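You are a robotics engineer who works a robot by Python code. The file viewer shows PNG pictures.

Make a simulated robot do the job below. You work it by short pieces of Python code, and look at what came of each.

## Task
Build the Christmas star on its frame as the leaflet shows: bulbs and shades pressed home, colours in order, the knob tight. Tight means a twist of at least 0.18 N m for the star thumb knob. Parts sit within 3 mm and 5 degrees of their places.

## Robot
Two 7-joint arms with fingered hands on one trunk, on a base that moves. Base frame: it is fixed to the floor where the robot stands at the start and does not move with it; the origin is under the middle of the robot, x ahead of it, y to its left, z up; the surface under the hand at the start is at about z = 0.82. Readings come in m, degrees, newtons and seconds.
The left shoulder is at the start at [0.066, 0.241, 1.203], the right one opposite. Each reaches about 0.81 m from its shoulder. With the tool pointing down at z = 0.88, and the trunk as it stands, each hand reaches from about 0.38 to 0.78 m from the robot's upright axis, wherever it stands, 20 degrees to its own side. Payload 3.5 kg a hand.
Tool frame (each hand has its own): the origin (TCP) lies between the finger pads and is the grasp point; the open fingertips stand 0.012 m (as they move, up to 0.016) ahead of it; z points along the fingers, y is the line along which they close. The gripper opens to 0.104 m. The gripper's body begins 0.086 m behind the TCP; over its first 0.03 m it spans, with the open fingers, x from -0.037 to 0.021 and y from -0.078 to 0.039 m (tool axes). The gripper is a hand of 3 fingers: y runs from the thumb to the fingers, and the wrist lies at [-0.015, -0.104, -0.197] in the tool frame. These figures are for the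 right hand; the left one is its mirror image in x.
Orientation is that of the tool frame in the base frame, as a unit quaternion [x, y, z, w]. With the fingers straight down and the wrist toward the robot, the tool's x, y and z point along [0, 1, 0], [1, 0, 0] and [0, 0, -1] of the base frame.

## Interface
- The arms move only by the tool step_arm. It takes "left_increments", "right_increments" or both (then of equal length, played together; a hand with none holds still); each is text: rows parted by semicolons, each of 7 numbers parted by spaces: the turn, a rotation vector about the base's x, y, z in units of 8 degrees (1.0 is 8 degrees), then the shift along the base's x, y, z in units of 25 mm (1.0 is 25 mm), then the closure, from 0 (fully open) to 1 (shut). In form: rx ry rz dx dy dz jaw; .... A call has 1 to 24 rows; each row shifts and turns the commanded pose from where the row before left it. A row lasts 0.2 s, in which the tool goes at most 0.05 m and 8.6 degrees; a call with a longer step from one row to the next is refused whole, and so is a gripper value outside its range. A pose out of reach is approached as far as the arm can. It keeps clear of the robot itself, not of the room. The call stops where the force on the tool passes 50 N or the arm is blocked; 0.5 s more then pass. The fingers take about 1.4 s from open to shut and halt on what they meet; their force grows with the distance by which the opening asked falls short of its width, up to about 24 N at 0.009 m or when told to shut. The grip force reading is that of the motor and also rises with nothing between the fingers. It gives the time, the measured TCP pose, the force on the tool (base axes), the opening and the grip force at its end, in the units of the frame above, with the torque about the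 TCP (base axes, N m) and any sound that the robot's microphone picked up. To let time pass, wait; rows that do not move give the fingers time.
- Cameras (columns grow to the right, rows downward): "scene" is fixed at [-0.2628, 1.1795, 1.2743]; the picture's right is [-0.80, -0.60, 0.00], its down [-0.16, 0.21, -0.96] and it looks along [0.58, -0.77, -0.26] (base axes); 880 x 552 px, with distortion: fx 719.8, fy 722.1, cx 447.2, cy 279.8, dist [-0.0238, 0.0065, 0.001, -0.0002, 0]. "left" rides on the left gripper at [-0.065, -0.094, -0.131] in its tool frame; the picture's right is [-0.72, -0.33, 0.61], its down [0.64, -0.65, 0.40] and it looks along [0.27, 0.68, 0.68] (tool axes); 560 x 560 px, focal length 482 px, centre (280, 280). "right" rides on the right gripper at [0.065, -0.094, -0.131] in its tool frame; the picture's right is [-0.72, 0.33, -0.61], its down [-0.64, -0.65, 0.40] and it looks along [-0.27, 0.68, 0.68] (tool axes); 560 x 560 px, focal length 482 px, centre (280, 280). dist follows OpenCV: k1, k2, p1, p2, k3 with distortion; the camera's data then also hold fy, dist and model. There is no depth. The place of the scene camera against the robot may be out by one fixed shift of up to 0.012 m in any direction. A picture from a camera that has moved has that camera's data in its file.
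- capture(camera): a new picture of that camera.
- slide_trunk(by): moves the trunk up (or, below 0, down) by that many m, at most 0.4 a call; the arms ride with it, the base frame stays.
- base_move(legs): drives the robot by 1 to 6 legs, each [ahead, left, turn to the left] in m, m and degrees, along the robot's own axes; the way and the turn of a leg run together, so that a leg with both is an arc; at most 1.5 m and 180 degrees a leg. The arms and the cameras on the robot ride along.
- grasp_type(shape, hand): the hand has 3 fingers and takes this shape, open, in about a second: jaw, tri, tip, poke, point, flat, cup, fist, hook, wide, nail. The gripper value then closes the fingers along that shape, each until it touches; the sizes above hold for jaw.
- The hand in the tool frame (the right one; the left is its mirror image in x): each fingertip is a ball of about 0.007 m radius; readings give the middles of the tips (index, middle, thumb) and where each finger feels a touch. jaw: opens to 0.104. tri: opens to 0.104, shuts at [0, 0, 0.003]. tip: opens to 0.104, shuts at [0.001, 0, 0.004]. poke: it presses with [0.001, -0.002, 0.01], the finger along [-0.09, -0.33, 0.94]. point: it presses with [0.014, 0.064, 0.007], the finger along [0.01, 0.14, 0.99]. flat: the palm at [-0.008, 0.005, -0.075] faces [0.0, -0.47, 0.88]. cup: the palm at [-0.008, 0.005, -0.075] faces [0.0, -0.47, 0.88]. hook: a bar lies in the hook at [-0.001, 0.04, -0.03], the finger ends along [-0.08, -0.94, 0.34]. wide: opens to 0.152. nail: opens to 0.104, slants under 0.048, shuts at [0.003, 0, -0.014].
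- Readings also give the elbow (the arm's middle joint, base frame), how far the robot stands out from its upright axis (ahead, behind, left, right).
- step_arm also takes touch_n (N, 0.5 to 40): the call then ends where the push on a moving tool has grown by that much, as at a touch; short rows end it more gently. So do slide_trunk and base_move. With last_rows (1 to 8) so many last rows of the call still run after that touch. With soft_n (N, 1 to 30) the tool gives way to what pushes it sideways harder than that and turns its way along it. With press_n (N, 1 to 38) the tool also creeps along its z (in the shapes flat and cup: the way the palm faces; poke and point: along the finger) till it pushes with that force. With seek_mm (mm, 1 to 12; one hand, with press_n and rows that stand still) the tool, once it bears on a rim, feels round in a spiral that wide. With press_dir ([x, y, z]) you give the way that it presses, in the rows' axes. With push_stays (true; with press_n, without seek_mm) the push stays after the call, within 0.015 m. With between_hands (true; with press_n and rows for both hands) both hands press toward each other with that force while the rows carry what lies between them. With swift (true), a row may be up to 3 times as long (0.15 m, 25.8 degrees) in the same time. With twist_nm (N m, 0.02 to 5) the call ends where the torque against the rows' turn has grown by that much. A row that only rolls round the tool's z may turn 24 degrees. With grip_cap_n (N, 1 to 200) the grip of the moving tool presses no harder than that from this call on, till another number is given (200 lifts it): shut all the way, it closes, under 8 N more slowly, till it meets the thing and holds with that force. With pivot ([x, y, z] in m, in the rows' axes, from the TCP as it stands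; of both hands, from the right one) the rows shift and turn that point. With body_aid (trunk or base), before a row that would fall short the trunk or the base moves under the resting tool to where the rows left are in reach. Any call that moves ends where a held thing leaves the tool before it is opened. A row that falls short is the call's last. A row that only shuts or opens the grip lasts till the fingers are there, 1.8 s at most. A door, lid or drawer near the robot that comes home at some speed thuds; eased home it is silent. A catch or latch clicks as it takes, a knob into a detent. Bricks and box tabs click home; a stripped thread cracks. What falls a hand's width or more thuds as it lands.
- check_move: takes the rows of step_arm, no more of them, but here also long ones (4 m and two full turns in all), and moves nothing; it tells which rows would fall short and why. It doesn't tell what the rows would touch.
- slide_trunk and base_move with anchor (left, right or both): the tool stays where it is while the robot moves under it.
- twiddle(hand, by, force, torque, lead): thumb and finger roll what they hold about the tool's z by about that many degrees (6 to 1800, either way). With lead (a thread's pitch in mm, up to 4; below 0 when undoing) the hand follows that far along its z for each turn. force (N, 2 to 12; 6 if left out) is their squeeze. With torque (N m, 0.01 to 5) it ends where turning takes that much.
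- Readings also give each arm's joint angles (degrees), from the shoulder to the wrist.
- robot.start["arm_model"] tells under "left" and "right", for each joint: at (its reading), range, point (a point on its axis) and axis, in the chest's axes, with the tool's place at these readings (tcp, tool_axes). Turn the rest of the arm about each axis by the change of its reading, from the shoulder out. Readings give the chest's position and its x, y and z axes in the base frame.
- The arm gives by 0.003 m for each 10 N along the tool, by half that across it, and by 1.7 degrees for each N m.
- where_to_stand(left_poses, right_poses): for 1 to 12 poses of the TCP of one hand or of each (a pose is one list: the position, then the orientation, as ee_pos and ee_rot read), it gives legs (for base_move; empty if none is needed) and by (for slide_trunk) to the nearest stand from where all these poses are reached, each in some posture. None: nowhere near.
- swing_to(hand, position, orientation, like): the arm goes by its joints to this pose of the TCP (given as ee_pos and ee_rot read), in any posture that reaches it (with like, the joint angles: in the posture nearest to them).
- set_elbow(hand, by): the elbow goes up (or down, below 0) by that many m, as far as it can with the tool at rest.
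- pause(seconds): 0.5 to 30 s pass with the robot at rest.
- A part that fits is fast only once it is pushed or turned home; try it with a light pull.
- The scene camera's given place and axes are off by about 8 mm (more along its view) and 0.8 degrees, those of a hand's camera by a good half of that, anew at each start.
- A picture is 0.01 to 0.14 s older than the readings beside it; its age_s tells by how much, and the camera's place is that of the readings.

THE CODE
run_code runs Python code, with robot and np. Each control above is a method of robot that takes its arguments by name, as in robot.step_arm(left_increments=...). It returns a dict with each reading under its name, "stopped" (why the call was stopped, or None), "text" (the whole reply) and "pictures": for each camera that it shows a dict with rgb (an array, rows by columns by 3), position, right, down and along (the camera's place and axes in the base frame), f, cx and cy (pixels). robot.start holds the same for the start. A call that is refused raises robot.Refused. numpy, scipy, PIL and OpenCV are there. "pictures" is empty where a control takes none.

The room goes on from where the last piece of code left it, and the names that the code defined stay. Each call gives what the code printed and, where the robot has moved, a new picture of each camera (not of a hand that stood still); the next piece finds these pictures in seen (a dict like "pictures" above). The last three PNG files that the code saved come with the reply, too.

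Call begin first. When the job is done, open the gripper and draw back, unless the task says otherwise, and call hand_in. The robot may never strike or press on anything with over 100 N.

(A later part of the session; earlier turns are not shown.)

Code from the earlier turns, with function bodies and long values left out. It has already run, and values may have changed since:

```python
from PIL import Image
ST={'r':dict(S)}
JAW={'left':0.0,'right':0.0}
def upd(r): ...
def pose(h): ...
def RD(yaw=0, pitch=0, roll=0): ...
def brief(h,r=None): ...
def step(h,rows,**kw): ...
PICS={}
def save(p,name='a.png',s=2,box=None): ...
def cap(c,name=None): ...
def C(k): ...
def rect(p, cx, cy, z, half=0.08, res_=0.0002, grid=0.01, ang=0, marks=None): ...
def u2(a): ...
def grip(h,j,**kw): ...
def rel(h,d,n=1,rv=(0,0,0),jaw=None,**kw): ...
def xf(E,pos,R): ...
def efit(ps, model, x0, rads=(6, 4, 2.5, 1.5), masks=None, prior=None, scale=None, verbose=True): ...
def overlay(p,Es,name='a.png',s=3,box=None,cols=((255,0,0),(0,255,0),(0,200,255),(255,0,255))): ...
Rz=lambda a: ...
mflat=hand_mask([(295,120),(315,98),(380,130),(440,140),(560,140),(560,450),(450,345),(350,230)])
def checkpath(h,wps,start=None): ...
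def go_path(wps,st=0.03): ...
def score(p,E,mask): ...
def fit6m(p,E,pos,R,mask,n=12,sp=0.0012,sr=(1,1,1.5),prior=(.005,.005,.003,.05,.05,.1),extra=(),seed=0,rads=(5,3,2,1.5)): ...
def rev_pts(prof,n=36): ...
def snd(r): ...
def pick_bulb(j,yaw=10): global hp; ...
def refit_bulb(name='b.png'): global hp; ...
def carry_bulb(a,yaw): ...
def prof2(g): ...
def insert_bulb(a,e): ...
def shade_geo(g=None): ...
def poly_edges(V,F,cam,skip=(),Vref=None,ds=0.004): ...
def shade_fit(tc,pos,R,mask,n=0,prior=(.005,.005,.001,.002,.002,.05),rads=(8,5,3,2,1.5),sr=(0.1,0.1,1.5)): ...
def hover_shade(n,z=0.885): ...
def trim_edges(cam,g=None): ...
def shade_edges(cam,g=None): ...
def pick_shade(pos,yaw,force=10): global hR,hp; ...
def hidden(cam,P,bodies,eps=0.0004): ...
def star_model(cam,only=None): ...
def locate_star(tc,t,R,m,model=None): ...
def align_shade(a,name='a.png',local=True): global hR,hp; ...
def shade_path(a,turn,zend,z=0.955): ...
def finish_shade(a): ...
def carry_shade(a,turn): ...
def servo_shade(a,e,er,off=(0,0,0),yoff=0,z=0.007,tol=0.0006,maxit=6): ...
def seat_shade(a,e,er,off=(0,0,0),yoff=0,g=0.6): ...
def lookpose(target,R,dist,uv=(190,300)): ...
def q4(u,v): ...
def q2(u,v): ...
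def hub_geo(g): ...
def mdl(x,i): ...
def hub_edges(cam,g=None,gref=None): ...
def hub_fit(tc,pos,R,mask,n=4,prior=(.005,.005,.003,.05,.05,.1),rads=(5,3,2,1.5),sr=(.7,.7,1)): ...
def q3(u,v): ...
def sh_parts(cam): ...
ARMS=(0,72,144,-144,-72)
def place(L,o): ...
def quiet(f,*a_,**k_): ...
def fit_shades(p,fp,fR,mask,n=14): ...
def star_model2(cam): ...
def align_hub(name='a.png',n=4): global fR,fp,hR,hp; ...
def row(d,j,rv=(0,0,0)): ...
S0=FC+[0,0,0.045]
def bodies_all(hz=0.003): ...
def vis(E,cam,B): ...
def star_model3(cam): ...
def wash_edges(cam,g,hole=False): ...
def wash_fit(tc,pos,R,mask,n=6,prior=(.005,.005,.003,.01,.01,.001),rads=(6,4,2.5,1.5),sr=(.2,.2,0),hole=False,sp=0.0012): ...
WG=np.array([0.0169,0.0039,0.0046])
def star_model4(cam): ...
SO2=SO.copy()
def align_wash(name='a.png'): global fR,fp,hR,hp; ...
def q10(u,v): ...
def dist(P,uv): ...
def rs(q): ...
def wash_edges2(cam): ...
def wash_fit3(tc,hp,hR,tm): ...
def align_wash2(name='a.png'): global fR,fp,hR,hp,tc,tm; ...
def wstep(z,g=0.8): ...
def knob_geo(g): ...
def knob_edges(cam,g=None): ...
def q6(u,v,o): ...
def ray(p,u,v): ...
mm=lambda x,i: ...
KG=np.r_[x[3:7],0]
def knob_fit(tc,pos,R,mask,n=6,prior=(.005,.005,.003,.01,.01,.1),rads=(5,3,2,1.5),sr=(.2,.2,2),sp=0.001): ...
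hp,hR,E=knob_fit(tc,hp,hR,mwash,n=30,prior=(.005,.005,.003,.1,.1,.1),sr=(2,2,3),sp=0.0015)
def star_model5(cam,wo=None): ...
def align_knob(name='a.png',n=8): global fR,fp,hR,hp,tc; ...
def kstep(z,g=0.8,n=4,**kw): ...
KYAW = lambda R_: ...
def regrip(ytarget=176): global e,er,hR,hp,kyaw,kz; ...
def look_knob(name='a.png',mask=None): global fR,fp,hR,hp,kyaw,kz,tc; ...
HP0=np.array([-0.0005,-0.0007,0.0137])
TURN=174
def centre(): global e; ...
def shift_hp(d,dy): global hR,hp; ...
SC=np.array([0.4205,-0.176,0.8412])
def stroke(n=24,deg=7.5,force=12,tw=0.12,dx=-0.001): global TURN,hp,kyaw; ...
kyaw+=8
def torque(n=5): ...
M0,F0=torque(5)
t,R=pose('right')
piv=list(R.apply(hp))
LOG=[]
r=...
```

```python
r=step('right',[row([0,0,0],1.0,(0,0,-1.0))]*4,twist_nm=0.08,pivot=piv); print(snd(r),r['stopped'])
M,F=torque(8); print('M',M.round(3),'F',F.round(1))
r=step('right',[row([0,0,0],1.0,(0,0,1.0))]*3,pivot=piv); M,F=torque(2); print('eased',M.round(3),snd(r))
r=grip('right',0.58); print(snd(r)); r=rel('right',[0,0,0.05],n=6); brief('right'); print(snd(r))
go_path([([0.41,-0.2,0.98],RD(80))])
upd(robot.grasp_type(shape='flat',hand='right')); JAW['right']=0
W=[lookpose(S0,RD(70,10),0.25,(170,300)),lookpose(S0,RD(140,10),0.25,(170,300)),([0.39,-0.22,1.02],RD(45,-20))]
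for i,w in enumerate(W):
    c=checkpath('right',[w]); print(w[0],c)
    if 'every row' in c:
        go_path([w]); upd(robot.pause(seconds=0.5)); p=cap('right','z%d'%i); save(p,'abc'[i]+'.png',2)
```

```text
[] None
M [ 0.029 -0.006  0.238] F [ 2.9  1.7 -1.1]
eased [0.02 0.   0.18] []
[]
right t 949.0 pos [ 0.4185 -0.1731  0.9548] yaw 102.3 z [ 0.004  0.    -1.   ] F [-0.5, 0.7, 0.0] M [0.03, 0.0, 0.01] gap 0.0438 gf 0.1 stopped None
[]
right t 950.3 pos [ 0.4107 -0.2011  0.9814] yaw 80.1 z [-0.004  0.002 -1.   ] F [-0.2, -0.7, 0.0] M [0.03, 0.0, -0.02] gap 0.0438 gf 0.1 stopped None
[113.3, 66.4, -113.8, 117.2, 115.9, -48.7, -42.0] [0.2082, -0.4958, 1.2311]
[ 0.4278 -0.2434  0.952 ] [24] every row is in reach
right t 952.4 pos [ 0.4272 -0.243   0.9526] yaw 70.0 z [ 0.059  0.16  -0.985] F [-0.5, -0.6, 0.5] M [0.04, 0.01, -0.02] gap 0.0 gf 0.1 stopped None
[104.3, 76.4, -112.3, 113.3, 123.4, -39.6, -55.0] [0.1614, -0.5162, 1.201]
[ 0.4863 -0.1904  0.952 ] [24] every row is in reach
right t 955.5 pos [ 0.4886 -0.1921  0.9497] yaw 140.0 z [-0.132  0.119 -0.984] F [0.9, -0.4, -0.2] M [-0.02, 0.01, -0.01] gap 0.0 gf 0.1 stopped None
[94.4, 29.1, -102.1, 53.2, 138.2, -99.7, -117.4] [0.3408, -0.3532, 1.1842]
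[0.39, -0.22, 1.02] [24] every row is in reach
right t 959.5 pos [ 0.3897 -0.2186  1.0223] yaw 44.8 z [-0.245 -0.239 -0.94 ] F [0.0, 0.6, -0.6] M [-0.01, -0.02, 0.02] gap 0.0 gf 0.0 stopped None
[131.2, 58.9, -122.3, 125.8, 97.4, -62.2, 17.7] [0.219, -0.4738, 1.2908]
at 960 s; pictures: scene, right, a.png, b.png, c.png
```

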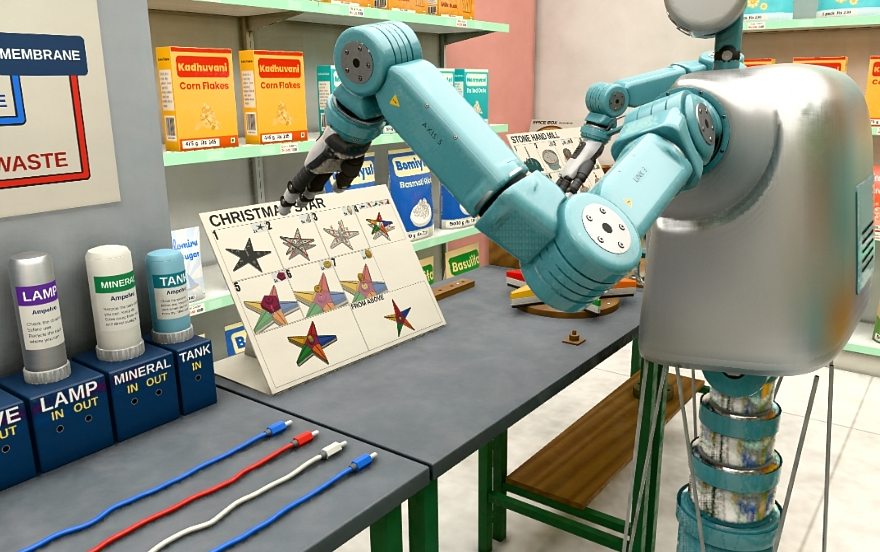

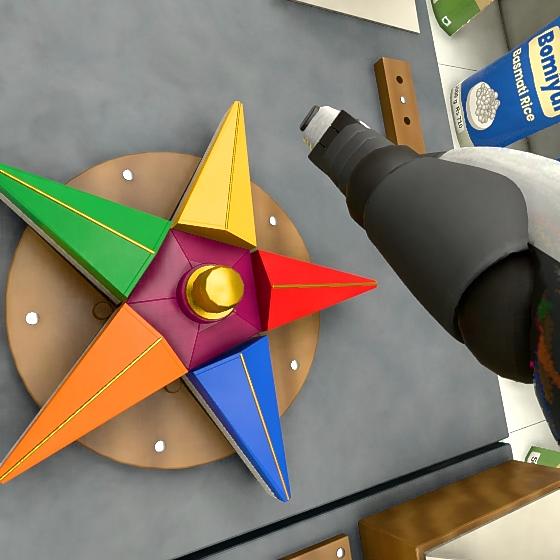

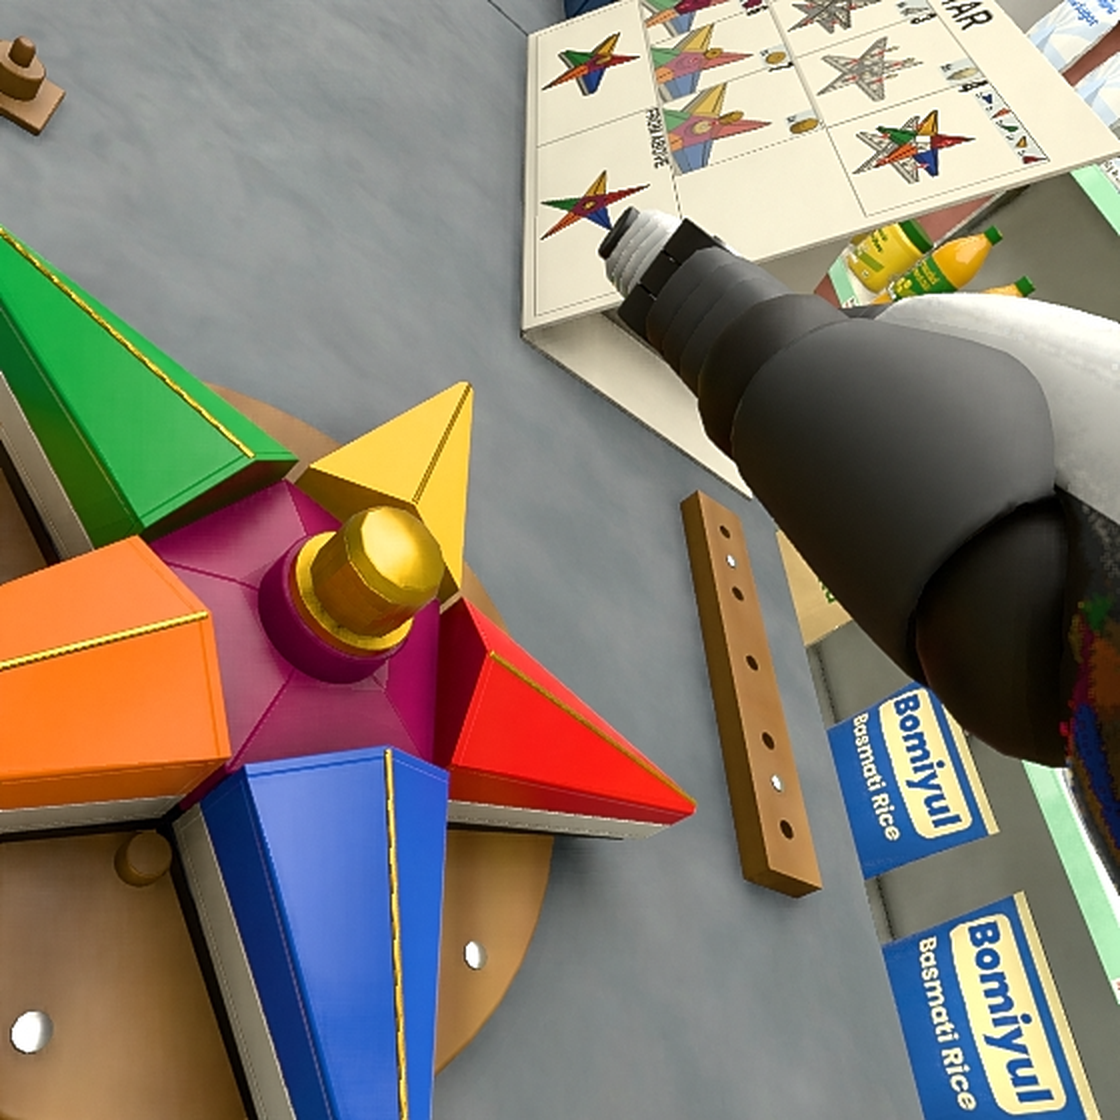

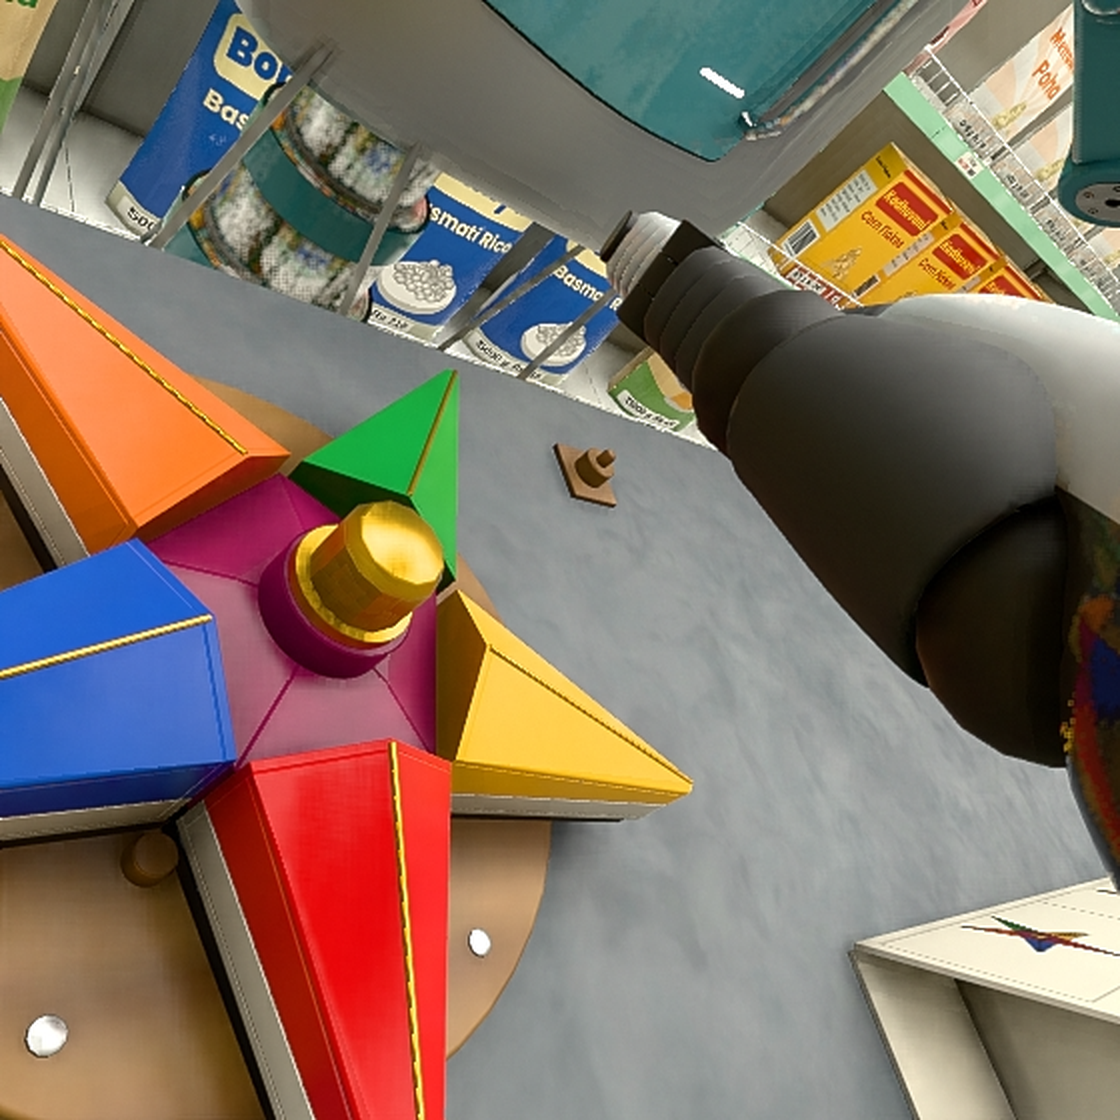

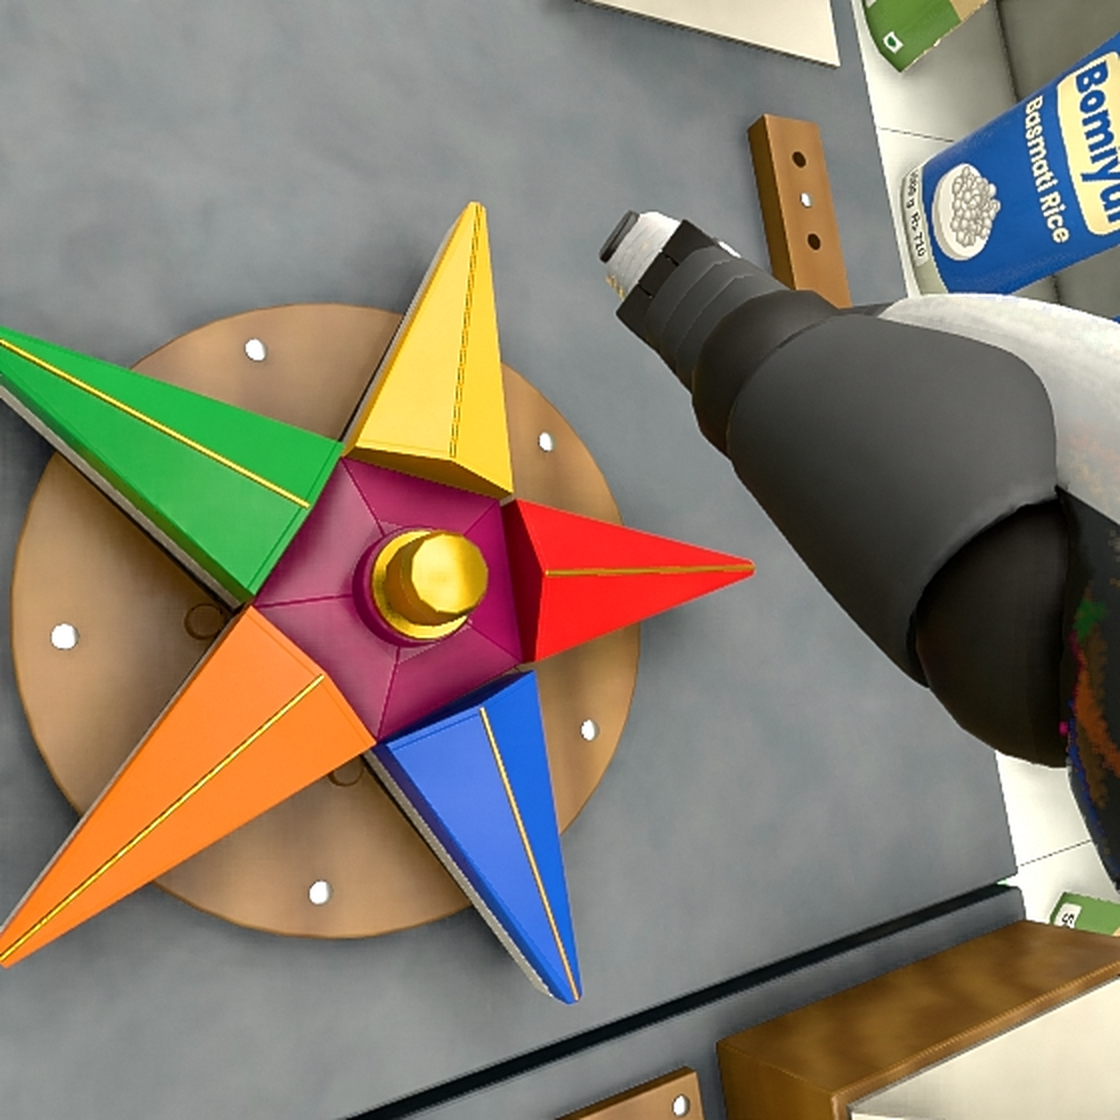

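```python
def survey(keys):
    ps=[C(k) for k in keys]; FPs=[]
    Bk=lambda: bodies_all(0.003)+[rev_pts([(0.0169,0.0465),(0.0169,0.0505)],24),knob_geo(KG)[0]+[0,0,0.0507]]
    for p in ps:
        cam=p['position']-SC; E=vis(place(sh_parts(cam),SO2),cam,Bk())
        fp,fR=quiet(fit6m,p,E,SC,Rz(-1),mflat,n=12,prior=(.002,.002,.001,.002,.002,.02),sr=(.1,.1,.5),sp=0.0008); FPs.append((fp,fR)); print('frame',fp,fR.as_rotvec(degrees=True).round(2))
    cams=[fR.inv().apply(p['position']-fp) for p,(fp,fR) in zip(ps,FPs)]; rng=np.random.default_rng(0); out=[[] for p in ps]
    def fitpart(name,Es,c,x0,sp,prior):
        m_=lambda q,i: xf(xf(xf(Es[i],-c,Rz(0)),c+q[:3],Rz(q[3]*1000)),*FPs[i]); res=[]
        for j in range(10):
            q=quiet(efit,ps,m_,np.array(x0)+rng.normal(0,1,4)*sp*(j>0),rads=(3,2,1.5),masks=[mflat]*len(ps),prior=prior); res.append((sum(score(ps[i],m_(q,i),mflat) for i in range(len(ps))),q))
        s_,q=max(res,key=lambda z:z[0]); print(name,'score %.0f'%s_,'mm',(q[:3]*1000).round(2),'deg %.1f'%(q[3]*1000))
        for i in range(len(ps)): out[i].append(m_(q,i))
        return q
    for k,a_ in enumerate(ARMS): fitpart('shade %d'%a_,[vis(sh_parts(c_)[k+1],c_,Bk()) for c_ in cams],0.066*u2(a_),[0]*4,np.array([.001,.001,.0003,.0008]),[.01]*4)
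    fitpart('hub',[vis(hub_edges(c_-[0,0,.003])+[0,0,.003,0,0,0],c_,Bk()) for c_ in cams],np.zeros(3),[0]*4,np.array([.0005,.0005,.0005,.002]),[.01]*4)
    fitpart('washer',[vis(wash_edges(c_,WG)+[0,0,.0505,0,0,0],c_,Bk()) for c_ in cams],np.zeros(3),[0]*4,np.array([.0005,.0005,.0005,0]),[.01,.01,.01,1e-5])
    for y_ in (0,10,20): q=fitpart('knob from %d'%y_,[xf(knob_edges(Rz(-y_).apply(c_-[0,0,.0505])),np.array([0,0,.0505]),Rz(y_)) for c_ in cams],np.zeros(3),[0]*4,np.array([.0003,.0003,.0003,.003]),[.01]*4)
    overlay(ps[0],[np.vstack(out[0][:7])],'a.png',4,(40,170,300,430),cols=[(0,255,255)])
survey(['z0','z1','z2'])
```

```text
frame [ 0.4207 -0.1747  0.8412] [ 0.07  0.16 -1.05]
frame [ 0.4183 -0.1752  0.8398] [ 0.23  0.15 -1.21]
frame [ 0.42   -0.1768  0.84  ] [-0.35  0.47 -1.22]
shade 0 score 352 mm [ 0.22  0.65 -0.03] deg -0.5
shade 72 score 410 mm [ 0.84  0.7  -0.11] deg 0.5
shade 144 score 308 mm [ 1.12  0.22 -0.02] deg 0.8
shade -144 score 270 mm [-0.49  0.27  0.01] deg 0.4
shade -72 score 279 mm [ 0.53  0.24 -0.07] deg -0.4
hub score 204 mm [-0.36  0.65 -0.58] deg 2.1
washer score 117 mm [-0.47  0.21 -1.08] deg 0.0
knob from 0 score 196 mm [-0.14  0.47 -0.9 ] deg -9.2
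knob from 10 score 200 mm [-0.12  0.36 -0.79] deg 7.7
knob from 20 score 204 mm [-0.12  0.44 -0.84] deg -1.4
at 960 s; pictures: a.png
```

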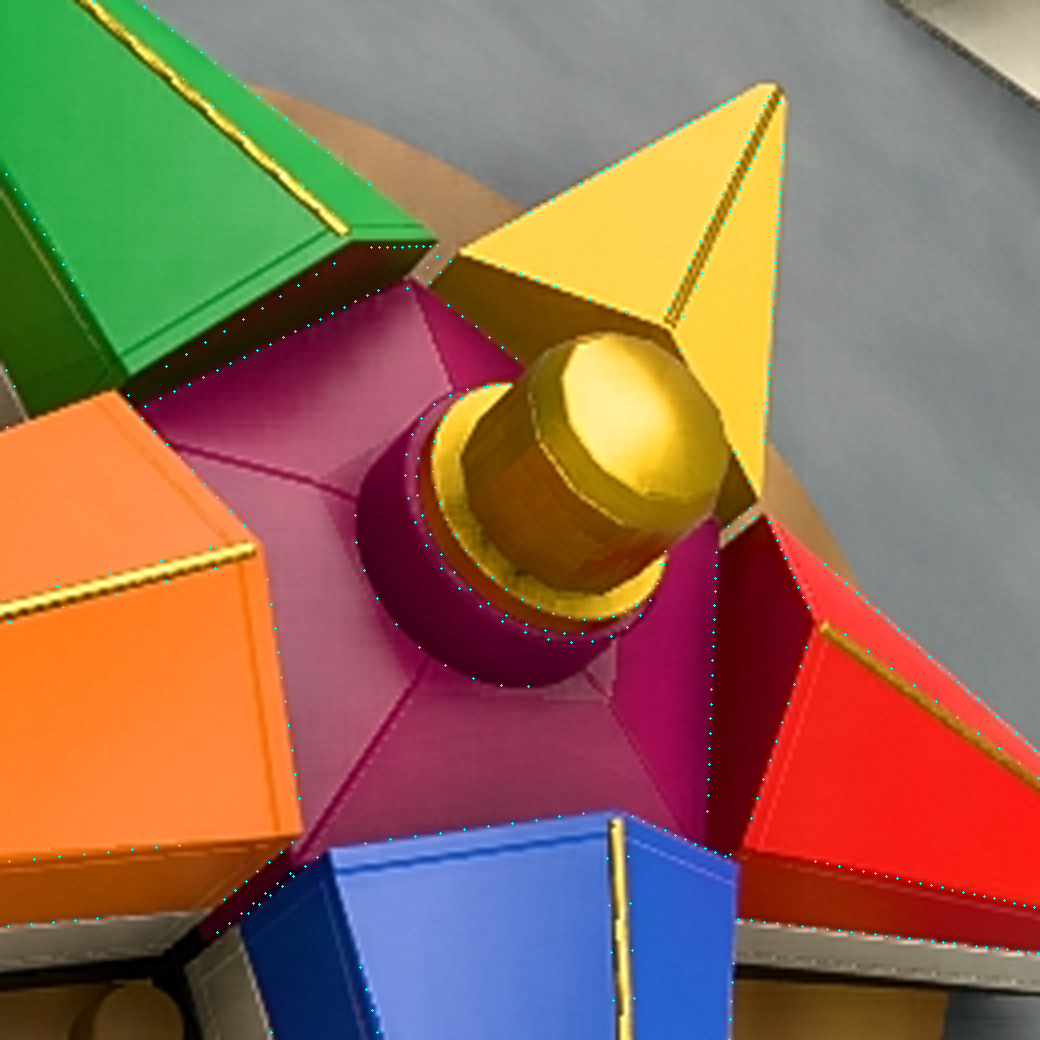

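```python
SC=np.array([0.420,-0.1755,0.8405]); kyaw=17.9; kz=0.0499
go_path([([0.42,-0.18,0.99],RD(100))])
upd(robot.grasp_type(shape='tri',hand='right')); JAW['right']=0; grip('right',0.58)
Rg=RD(137.9); pt=SC+[0,0,kz+0.0137]-Rg.apply([-0.0005,-0.0007,0])
go_path([(pt+[0,0,0.05],Rg),(pt+[0,0,0.02],Rg)],st=0.015)
t,R=pose('right'); hp=R.inv().apply(SC+[0,0,kz]-t); hR=R.inv()*Rz(kyaw); e,_=look_knob()
d=R.apply(hp-HP0); rel('right',[d[0],d[1],-0.004],n=2); r=rel('right',[0,0,d[2]+0.004],n=8,touch_n=2); brief('right')
t,R=pose('right'); hp=HP0.copy(); hR=R.inv()*Rz(kyaw); e,_=look_knob(); centre(); ky0=kyaw; print(ky0)
```

```text
right t 962.2 pos [ 0.4197 -0.179   0.989 ] yaw 100.6 z [-0.006 -0.001 -1.   ] F [0.3, 0.5, -1.1] M [0.03, 0.01, 0.0] gap 0.0 gf 0.0 stopped None
[107.2, 56.3, -107.7, 106.2, 126.4, -59.5, -63.8] [0.2511, -0.464, 1.2351]
right t 967.2 pos [ 0.4189 -0.1746  0.9257] yaw 137.8 z [ 0.001 -0.002 -1.   ] F [-0.5, 0.6, 0.4] M [0.01, -0.01, 0.01] gap 0.0433 gf 0.1 stopped None
[97.4, 42.5, -106.6, 90.5, 128.2, -76.7, -99.9] [0.3038, -0.4141, 1.1988]
star score 229 frame [ 0.4203 -0.1738  0.8413] fyaw -1.2 knob score 57 hp [-0.0016 -0.0004  0.0339] knob mm [ 0.1  -0.1  50.62] flat off 0.7
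right t 970.4 pos [ 0.4178 -0.1743  0.9037] yaw 137.6 z [ 0.003 -0.001 -1.   ] F [-0.2, 0.3, 0.5] M [0.02, 0.04, -0.02] gap 0.0433 gf 0.2 stopped None
star score 214 frame [ 0.4179 -0.1744  0.8386] fyaw -0.7 knob score 36 hp [-0.0001 -0.0015  0.0134] knob mm [ 0.28 -0.57 51.85] flat off 2.2
19.893796340342085
at 971 s; pictures: scene, right, a.png
```

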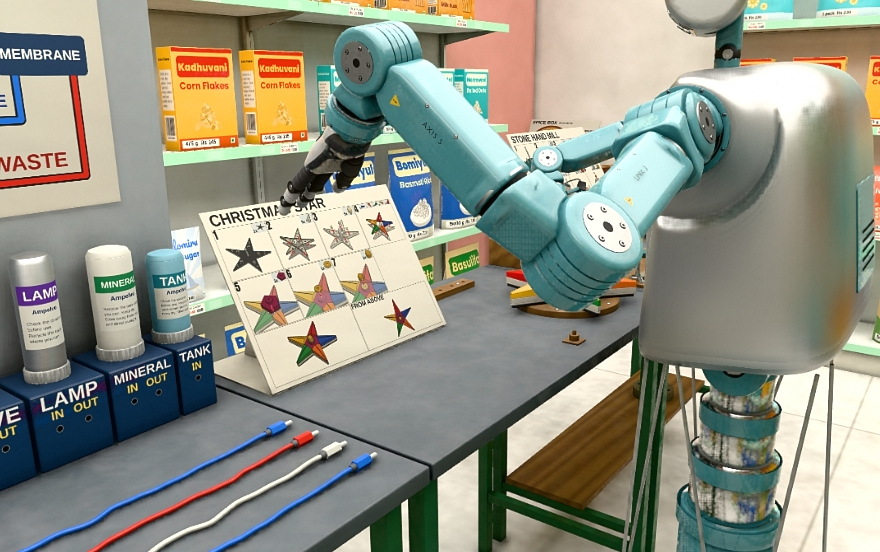

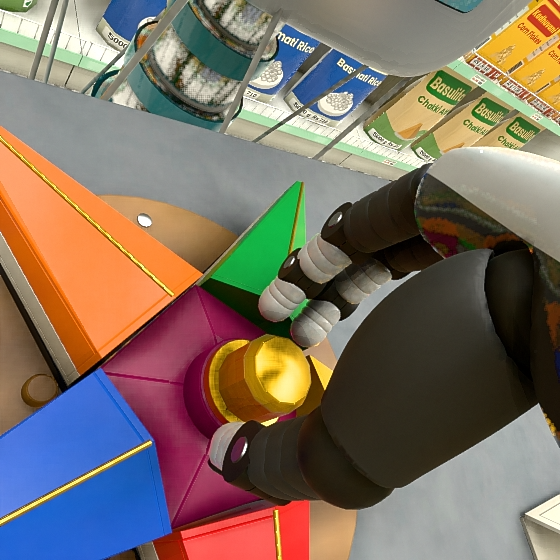

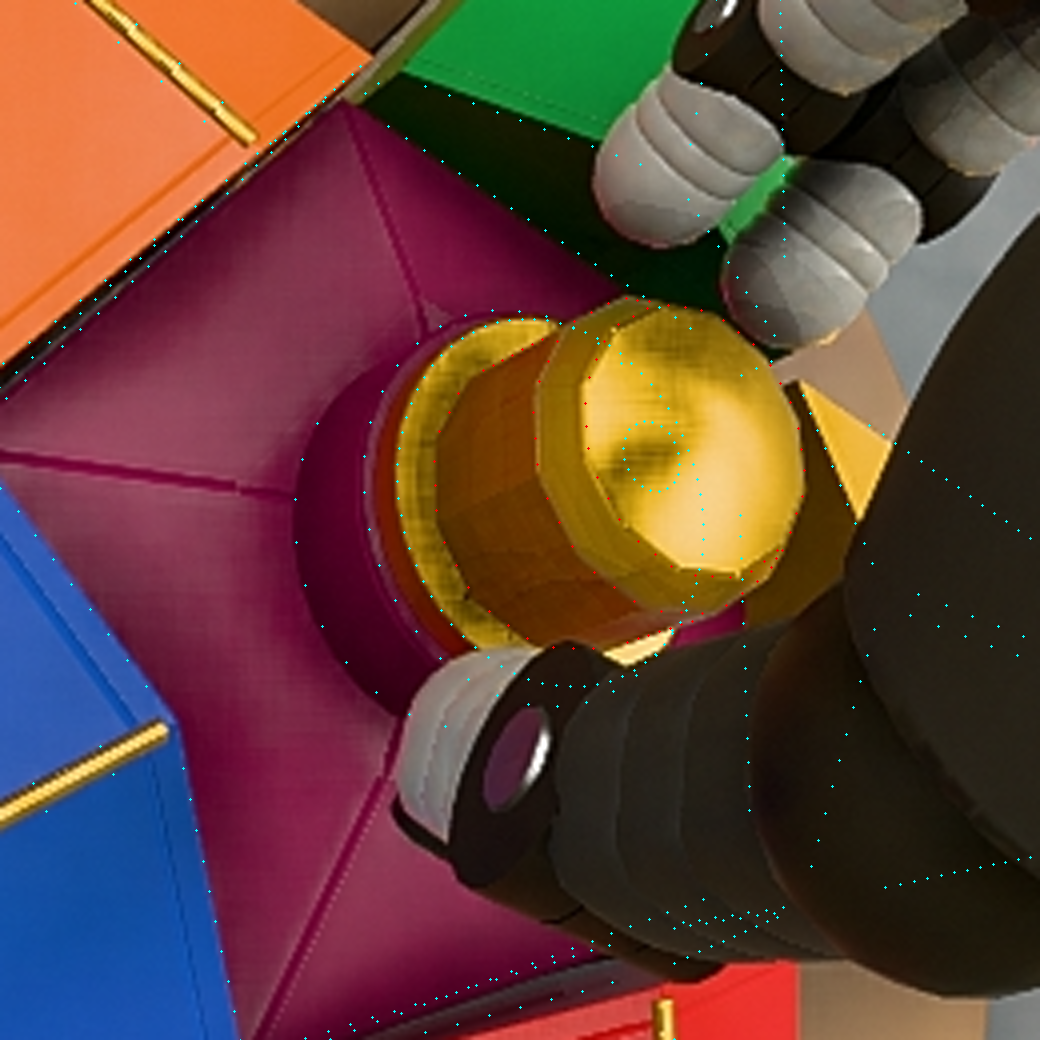

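```python
grip('right',1.0,grip_cap_n=24); r=rel('right',[0,0,0],n=5); brief('right'); print(r['right_touch'])
t,R=pose('right'); piv=list(R.apply([-0.0005,-0.0009,0.0134])); ims=[]
M,F=torque(4); print('start',M.round(3),F.round(1)); ims.append(cap('right')['rgb'][320:420,215:325])
for k in range(8):
    r=step('right',[row([0,0,0],1.0,(0,0,-1.0))]*4,twist_nm=0.15,pivot=piv); s_=snd(r)
    M,F=torque(6); r2=ST['r']; yw=np.degrees(np.arctan2(*pose('right')[1].apply([0,1,0])[[1,0]]))
    print('yaw %.1f'%yw,'M',M.round(3),'F',F.round(1),'gf',r2['right_grasp_force'],'gap',r2['right_finger_gap'],bool(r['stopped']),s_); ims.append(cap('right')['rgb'][320:420,215:325])
    if M[2]>0.28 or s_ or np.linalg.norm(F)>10: break
while len(ims)%3: ims.append(np.zeros_like(ims[0]))
save(np.vstack([np.hstack(ims[i:i+3]) for i in range(0,len(ims),3)]),'a.png',4)
```

```text
right t 973.7 pos [ 0.4175 -0.1746  0.9037] yaw 137.8 z [ 0.  0. -1.] F [0.3, 1.0, -0.2] M [0.01, 0.05, 0.03] gap 0.0181 gf 16.8 stopped None
[[0.0073, 0.0104, 0.004], [-0.0068, 0.0103, 0.0023], [0.0004, -0.014, 0.0027]]
start [0.01  0.035 0.03 ] [-0.  -0.4  0.1]
yaw 134.3 M [0.    0.032 0.068] F [-2.3 -1.5  0. ] gf 23.7 gap 0.0171 False []
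yaw 130.5 M [0.002 0.035 0.187] F [-1.5 -2.   0.1] gf 23.7 gap 0.017 False []
yaw 126.6 M [0.008 0.018 0.282] F [-0.  -0.5 -0.1] gf 24.1 gap 0.017 False []
at 988 s; pictures: scene, right, a.png
```

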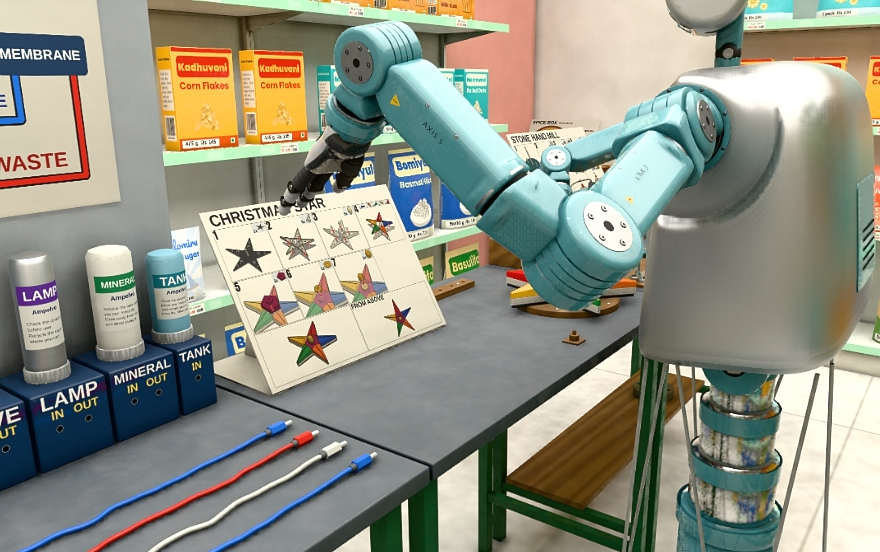

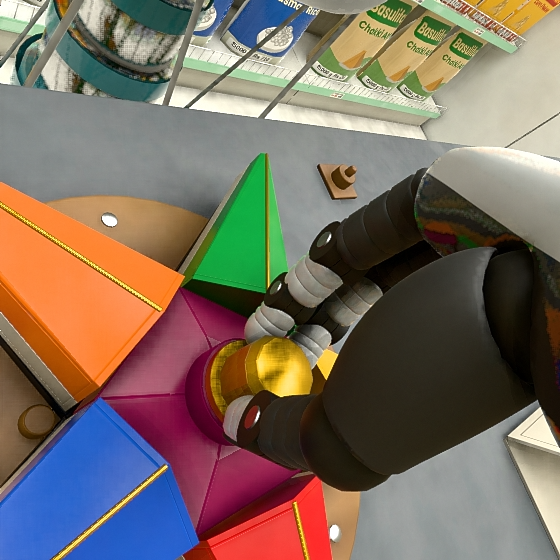

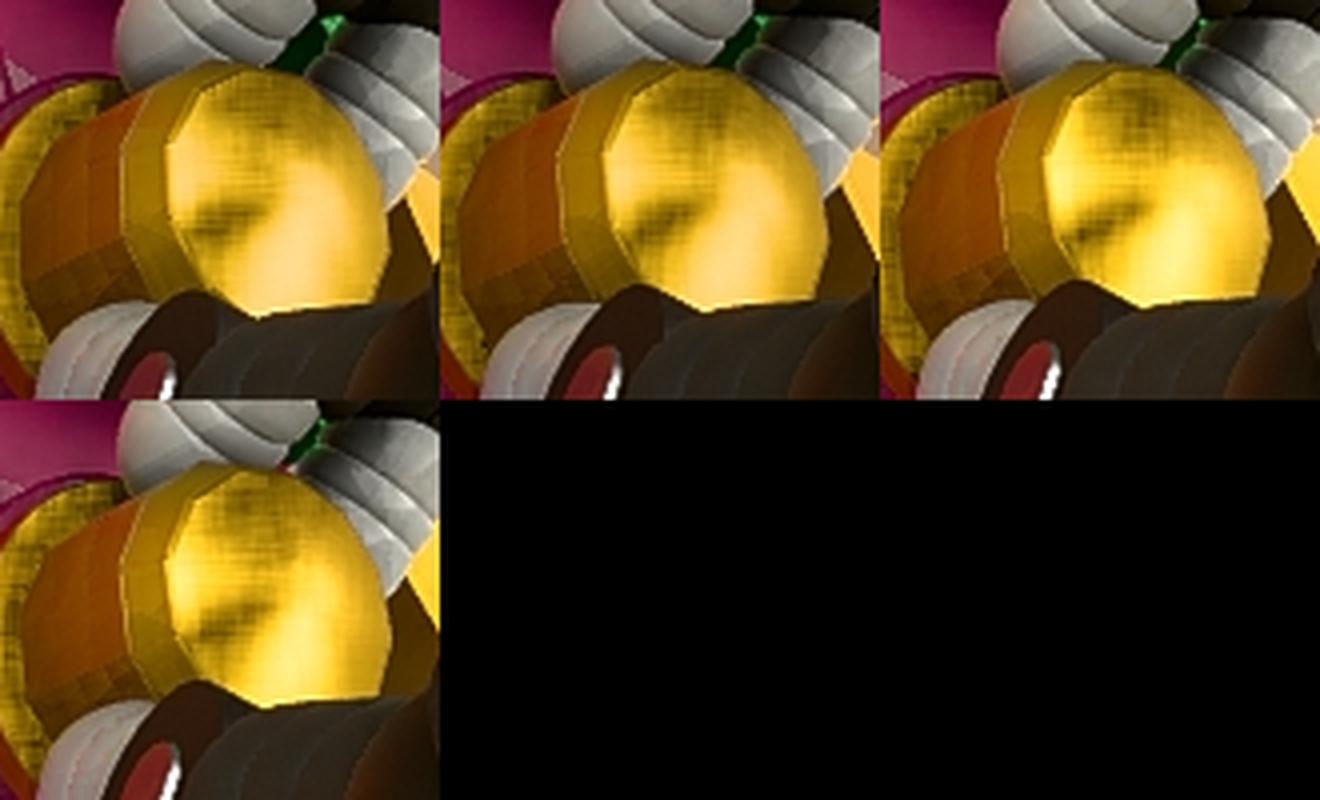

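```python
r=step('right',[row([0,0,0],1.0,(0,0,1.5))]*4,pivot=piv); M,F=torque(3); print('eased',M.round(3),snd(r))
r=grip('right',0.58); print(snd(r)); r=rel('right',[0,0,0.055],n=6); brief('right'); print(snd(r))
go_path([([0.42,-0.19,0.985],RD(110))])
upd(robot.grasp_type(shape='flat',hand='right')); JAW['right']=0
W=[lookpose(S0,RD(140,10),0.25,(170,300)),lookpose(S0,RD(70,10),0.25,(170,300)),([0.39,-0.22,1.04],RD(45,-20))]
for i,w in enumerate(W):
    c=checkpath('right',[w])
    if 'every row' in c:
        go_path([w]); upd(robot.pause(seconds=0.5)); p=cap('right','y%d'%i)
survey(['y0','y1','y2'])
save(PICS['y2'],'b.png',2)
im=rect(C('y2'),SC[0],SC[1],0.872,half=0.19,res_=0.0006,grid=0)
lf=np.array(Image.fromarray(cap('scene')['rgb'][285:350,365:430]).resize((im.shape[0],im.shape[0]),Image.LANCZOS))
Image.fromarray(np.hstack([im,lf])).save('c.png')
```

```text
eased [0.02  0.05  0.123] []
[]
right t 993.6 pos [ 0.4201 -0.1762  0.96  ] yaw 131.8 z [ 0.003 -0.007 -1.   ] F [1.1, -0.5, 0.3] M [0.0, 0.02, 0.0] gap 0.045 gf 0.0 stopped None
[]
right t 994.8 pos [ 0.4195 -0.1881  0.9838] yaw 109.9 z [ 0.001  0.004 -1.   ] F [0.1, 0.4, 0.9] M [0.0, 0.01, 0.0] gap 0.045 gf 0.0 stopped None
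[105.1, 54.8, -106.3, 102.3, 128.8, -65.5, -74.8] [0.2603, -0.462, 1.2291]
right t 997.2 pos [ 0.4883 -0.1902  0.9514] yaw 140.0 z [-0.134  0.118 -0.984] F [-0.4, -0.3, -0.4] M [-0.01, -0.02, 0.02] gap 0.0001 gf 0.0 stopped None
[93.2, 29.0, -99.6, 53.2, 136.3, -100.5, -116.5] [0.3403, -0.3504, 1.1793]
right t 1000.3 pos [ 0.426  -0.2433  0.9522] yaw 70.0 z [ 0.059  0.164 -0.985] F [-1.1, 0.6, -0.1] M [-0.01, 0.0, -0.01] gap 0.0001 gf 0.1 stopped None
[104.4, 76.6, -112.2, 113.9, 122.9, -39.6, -54.3] [0.1593, -0.5215, 1.2008]
right t 1002.4 pos [ 0.389  -0.221   1.0411] yaw 45.0 z [-0.235 -0.244 -0.941] F [-0.9, 0.0, 1.1] M [0.03, -0.02, -0.01] gap 0.0001 gf 0.1 stopped None
[125.8, 61.7, -110.2, 125.5, 98.4, -70.2, 16.9] [0.2179, -0.4827, 1.2728]
frame [ 0.4194 -0.1753  0.8402] [ 0.24  0.2  -1.11]
frame [ 0.4195 -0.1748  0.8405] [ 0.04  0.29 -1.21]
frame [ 0.4184 -0.1749  0.8399] [-0.19  0.58 -1.39]
shade 0 score 343 mm [0.2  0.52 0.08] deg -0.4
shade 72 score 414 mm [ 0.88  0.64 -0.09] deg 0.6
shade 144 score 313 mm [ 0.24  1.13 -0.36] deg 0.9
shade -144 score 277 mm [-0.55  0.34 -0.05] deg 0.1
shade -72 score 275 mm [0.51 0.14 0.05] deg -0.4
hub score 205 mm [-0.35  0.51 -0.43] deg 1.6
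washer score 120 mm [-0.53  0.12 -1.  ] deg 0.0
knob from 0 score 189 mm [-0.16  0.34 -0.76] deg -13.7
knob from 10 score 204 mm [-0.1   0.34 -0.74] deg 3.4
knob from 20 score 201 mm [-0.11  0.32 -0.75] deg -5.6
at 1003 s; pictures: scene, right, a.png, b.png, c.png
```

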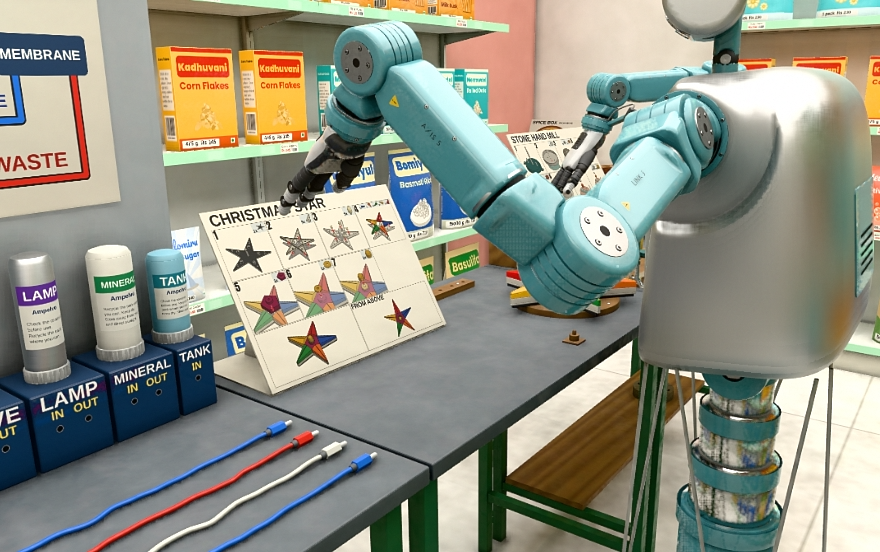

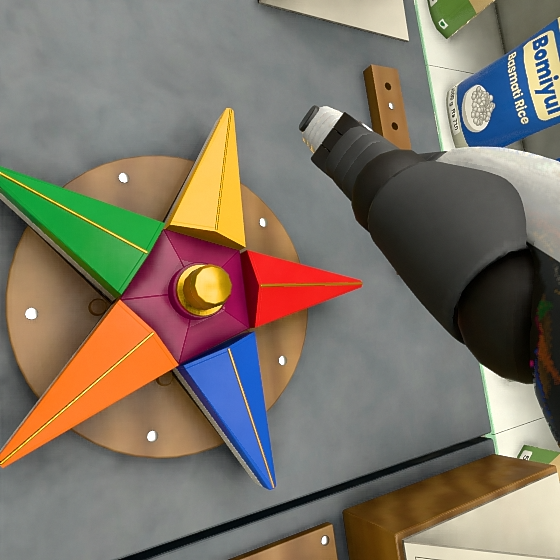

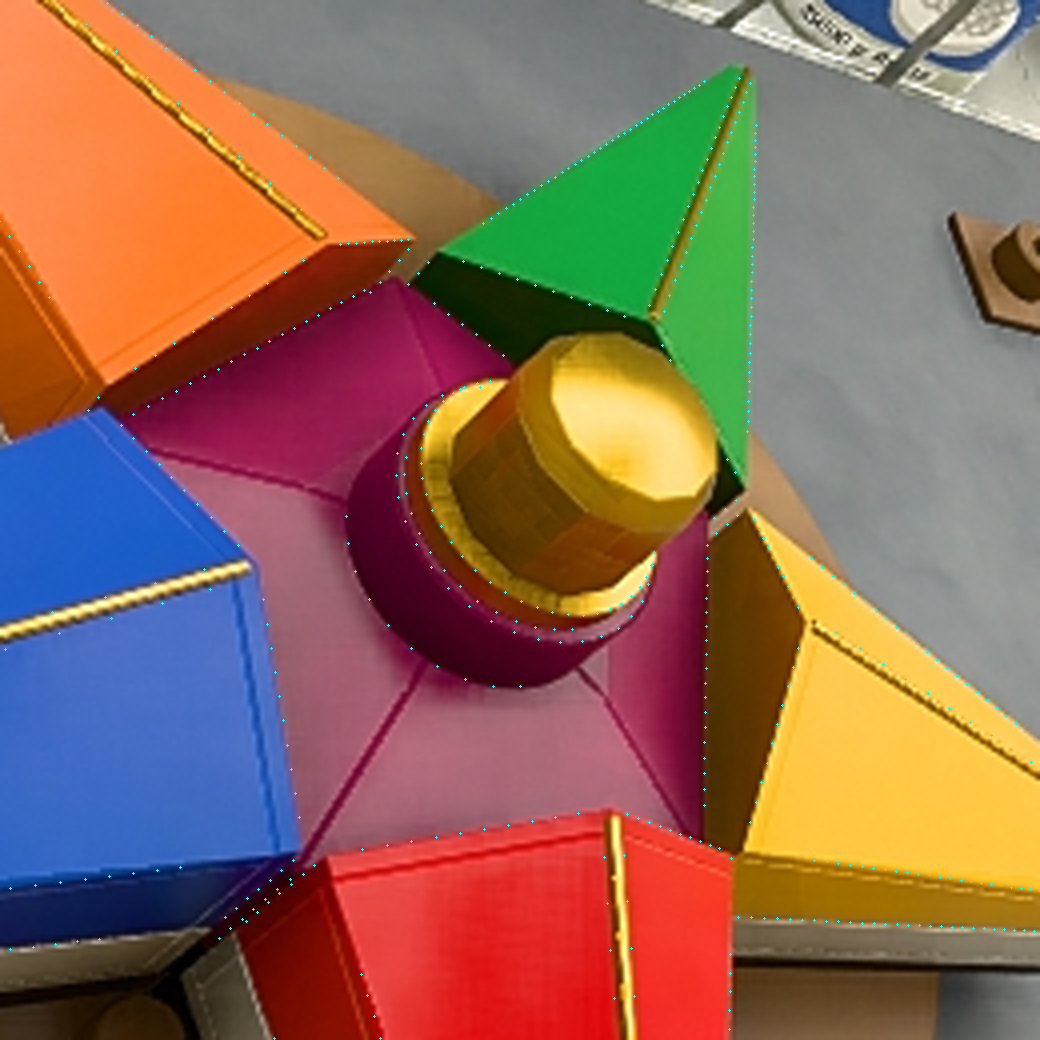

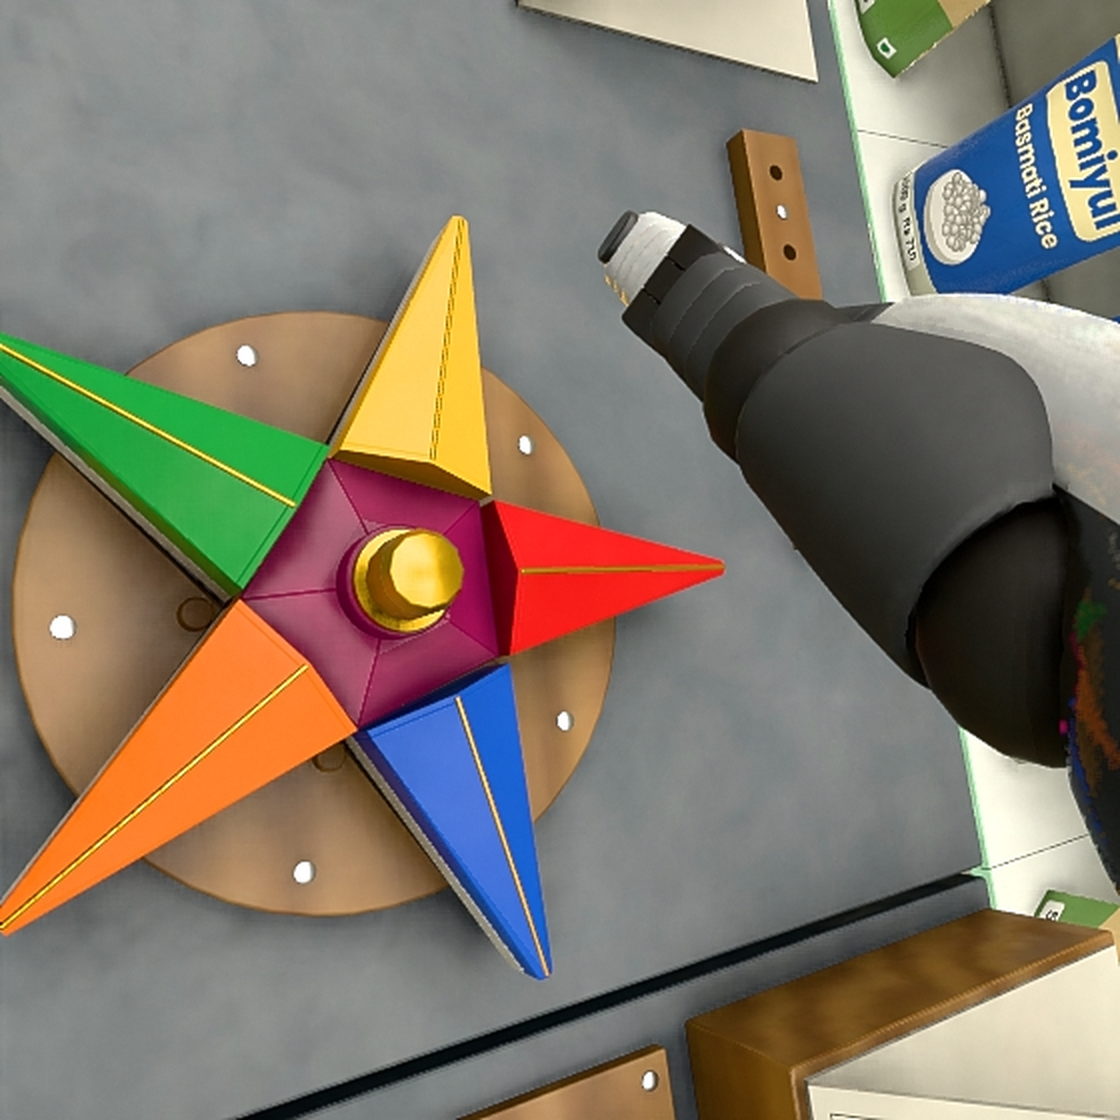

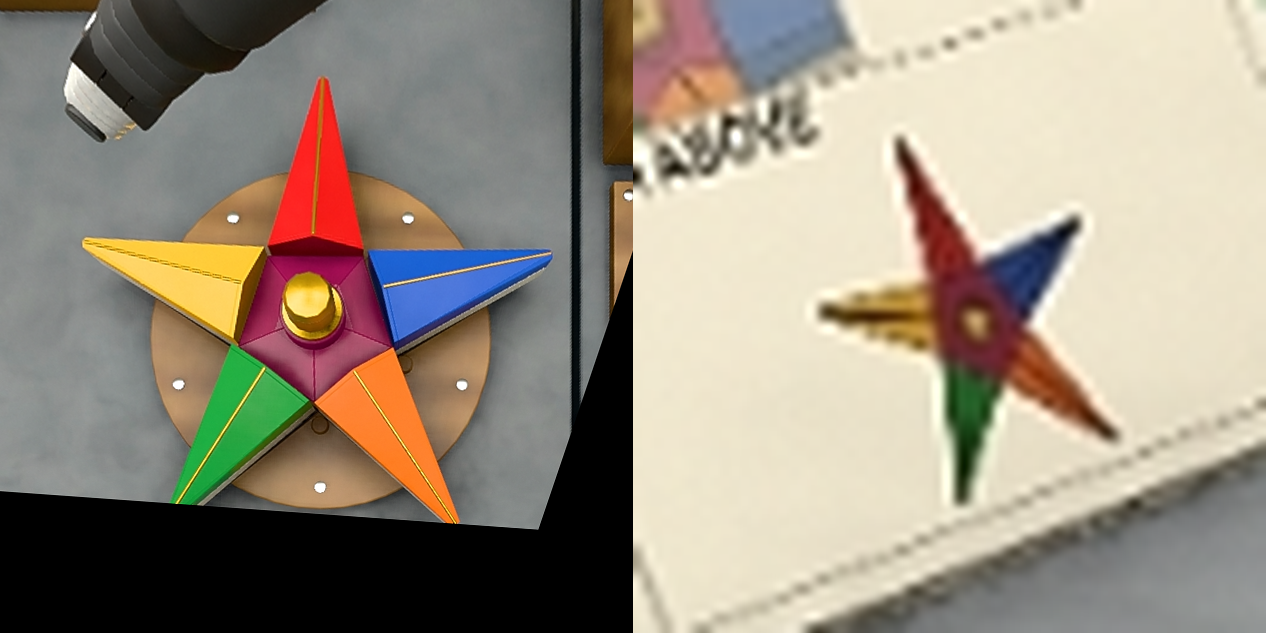

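```python
w=[([0.42,-0.16,1.07],RD(70,-10))]; c=checkpath('right',w); print(c)
if 'every row' in c: go_path(w)
upd(robot.grasp_type(shape='jaw',hand='right')); JAW['right']=0
r=upd(robot.pause(seconds=2)); brief('right'); print(snd(r))
```

```text
[24] every row is in reach
right t 1004.1 pos [ 0.4233 -0.158   1.0687] yaw 69.9 z [-0.061 -0.163 -0.985] F [0.4, -0.1, -0.4] M [0.03, -0.03, 0.03] gap 0.0001 gf 0.0 stopped None
[118.5, 53.6, -102.0, 116.0, 108.3, -62.8, -10.0] [0.2536, -0.4587, 1.2763]
right t 1007.0 pos [ 0.4232 -0.1566  1.0694] yaw 69.7 z [-0.062 -0.163 -0.985] F [0.2, 0.8, 0.6] M [-0.04, 0.01, 0.01] gap 0.0945 gf 0.1 stopped None
[]
at 1007 s; pictures: scene, right
```

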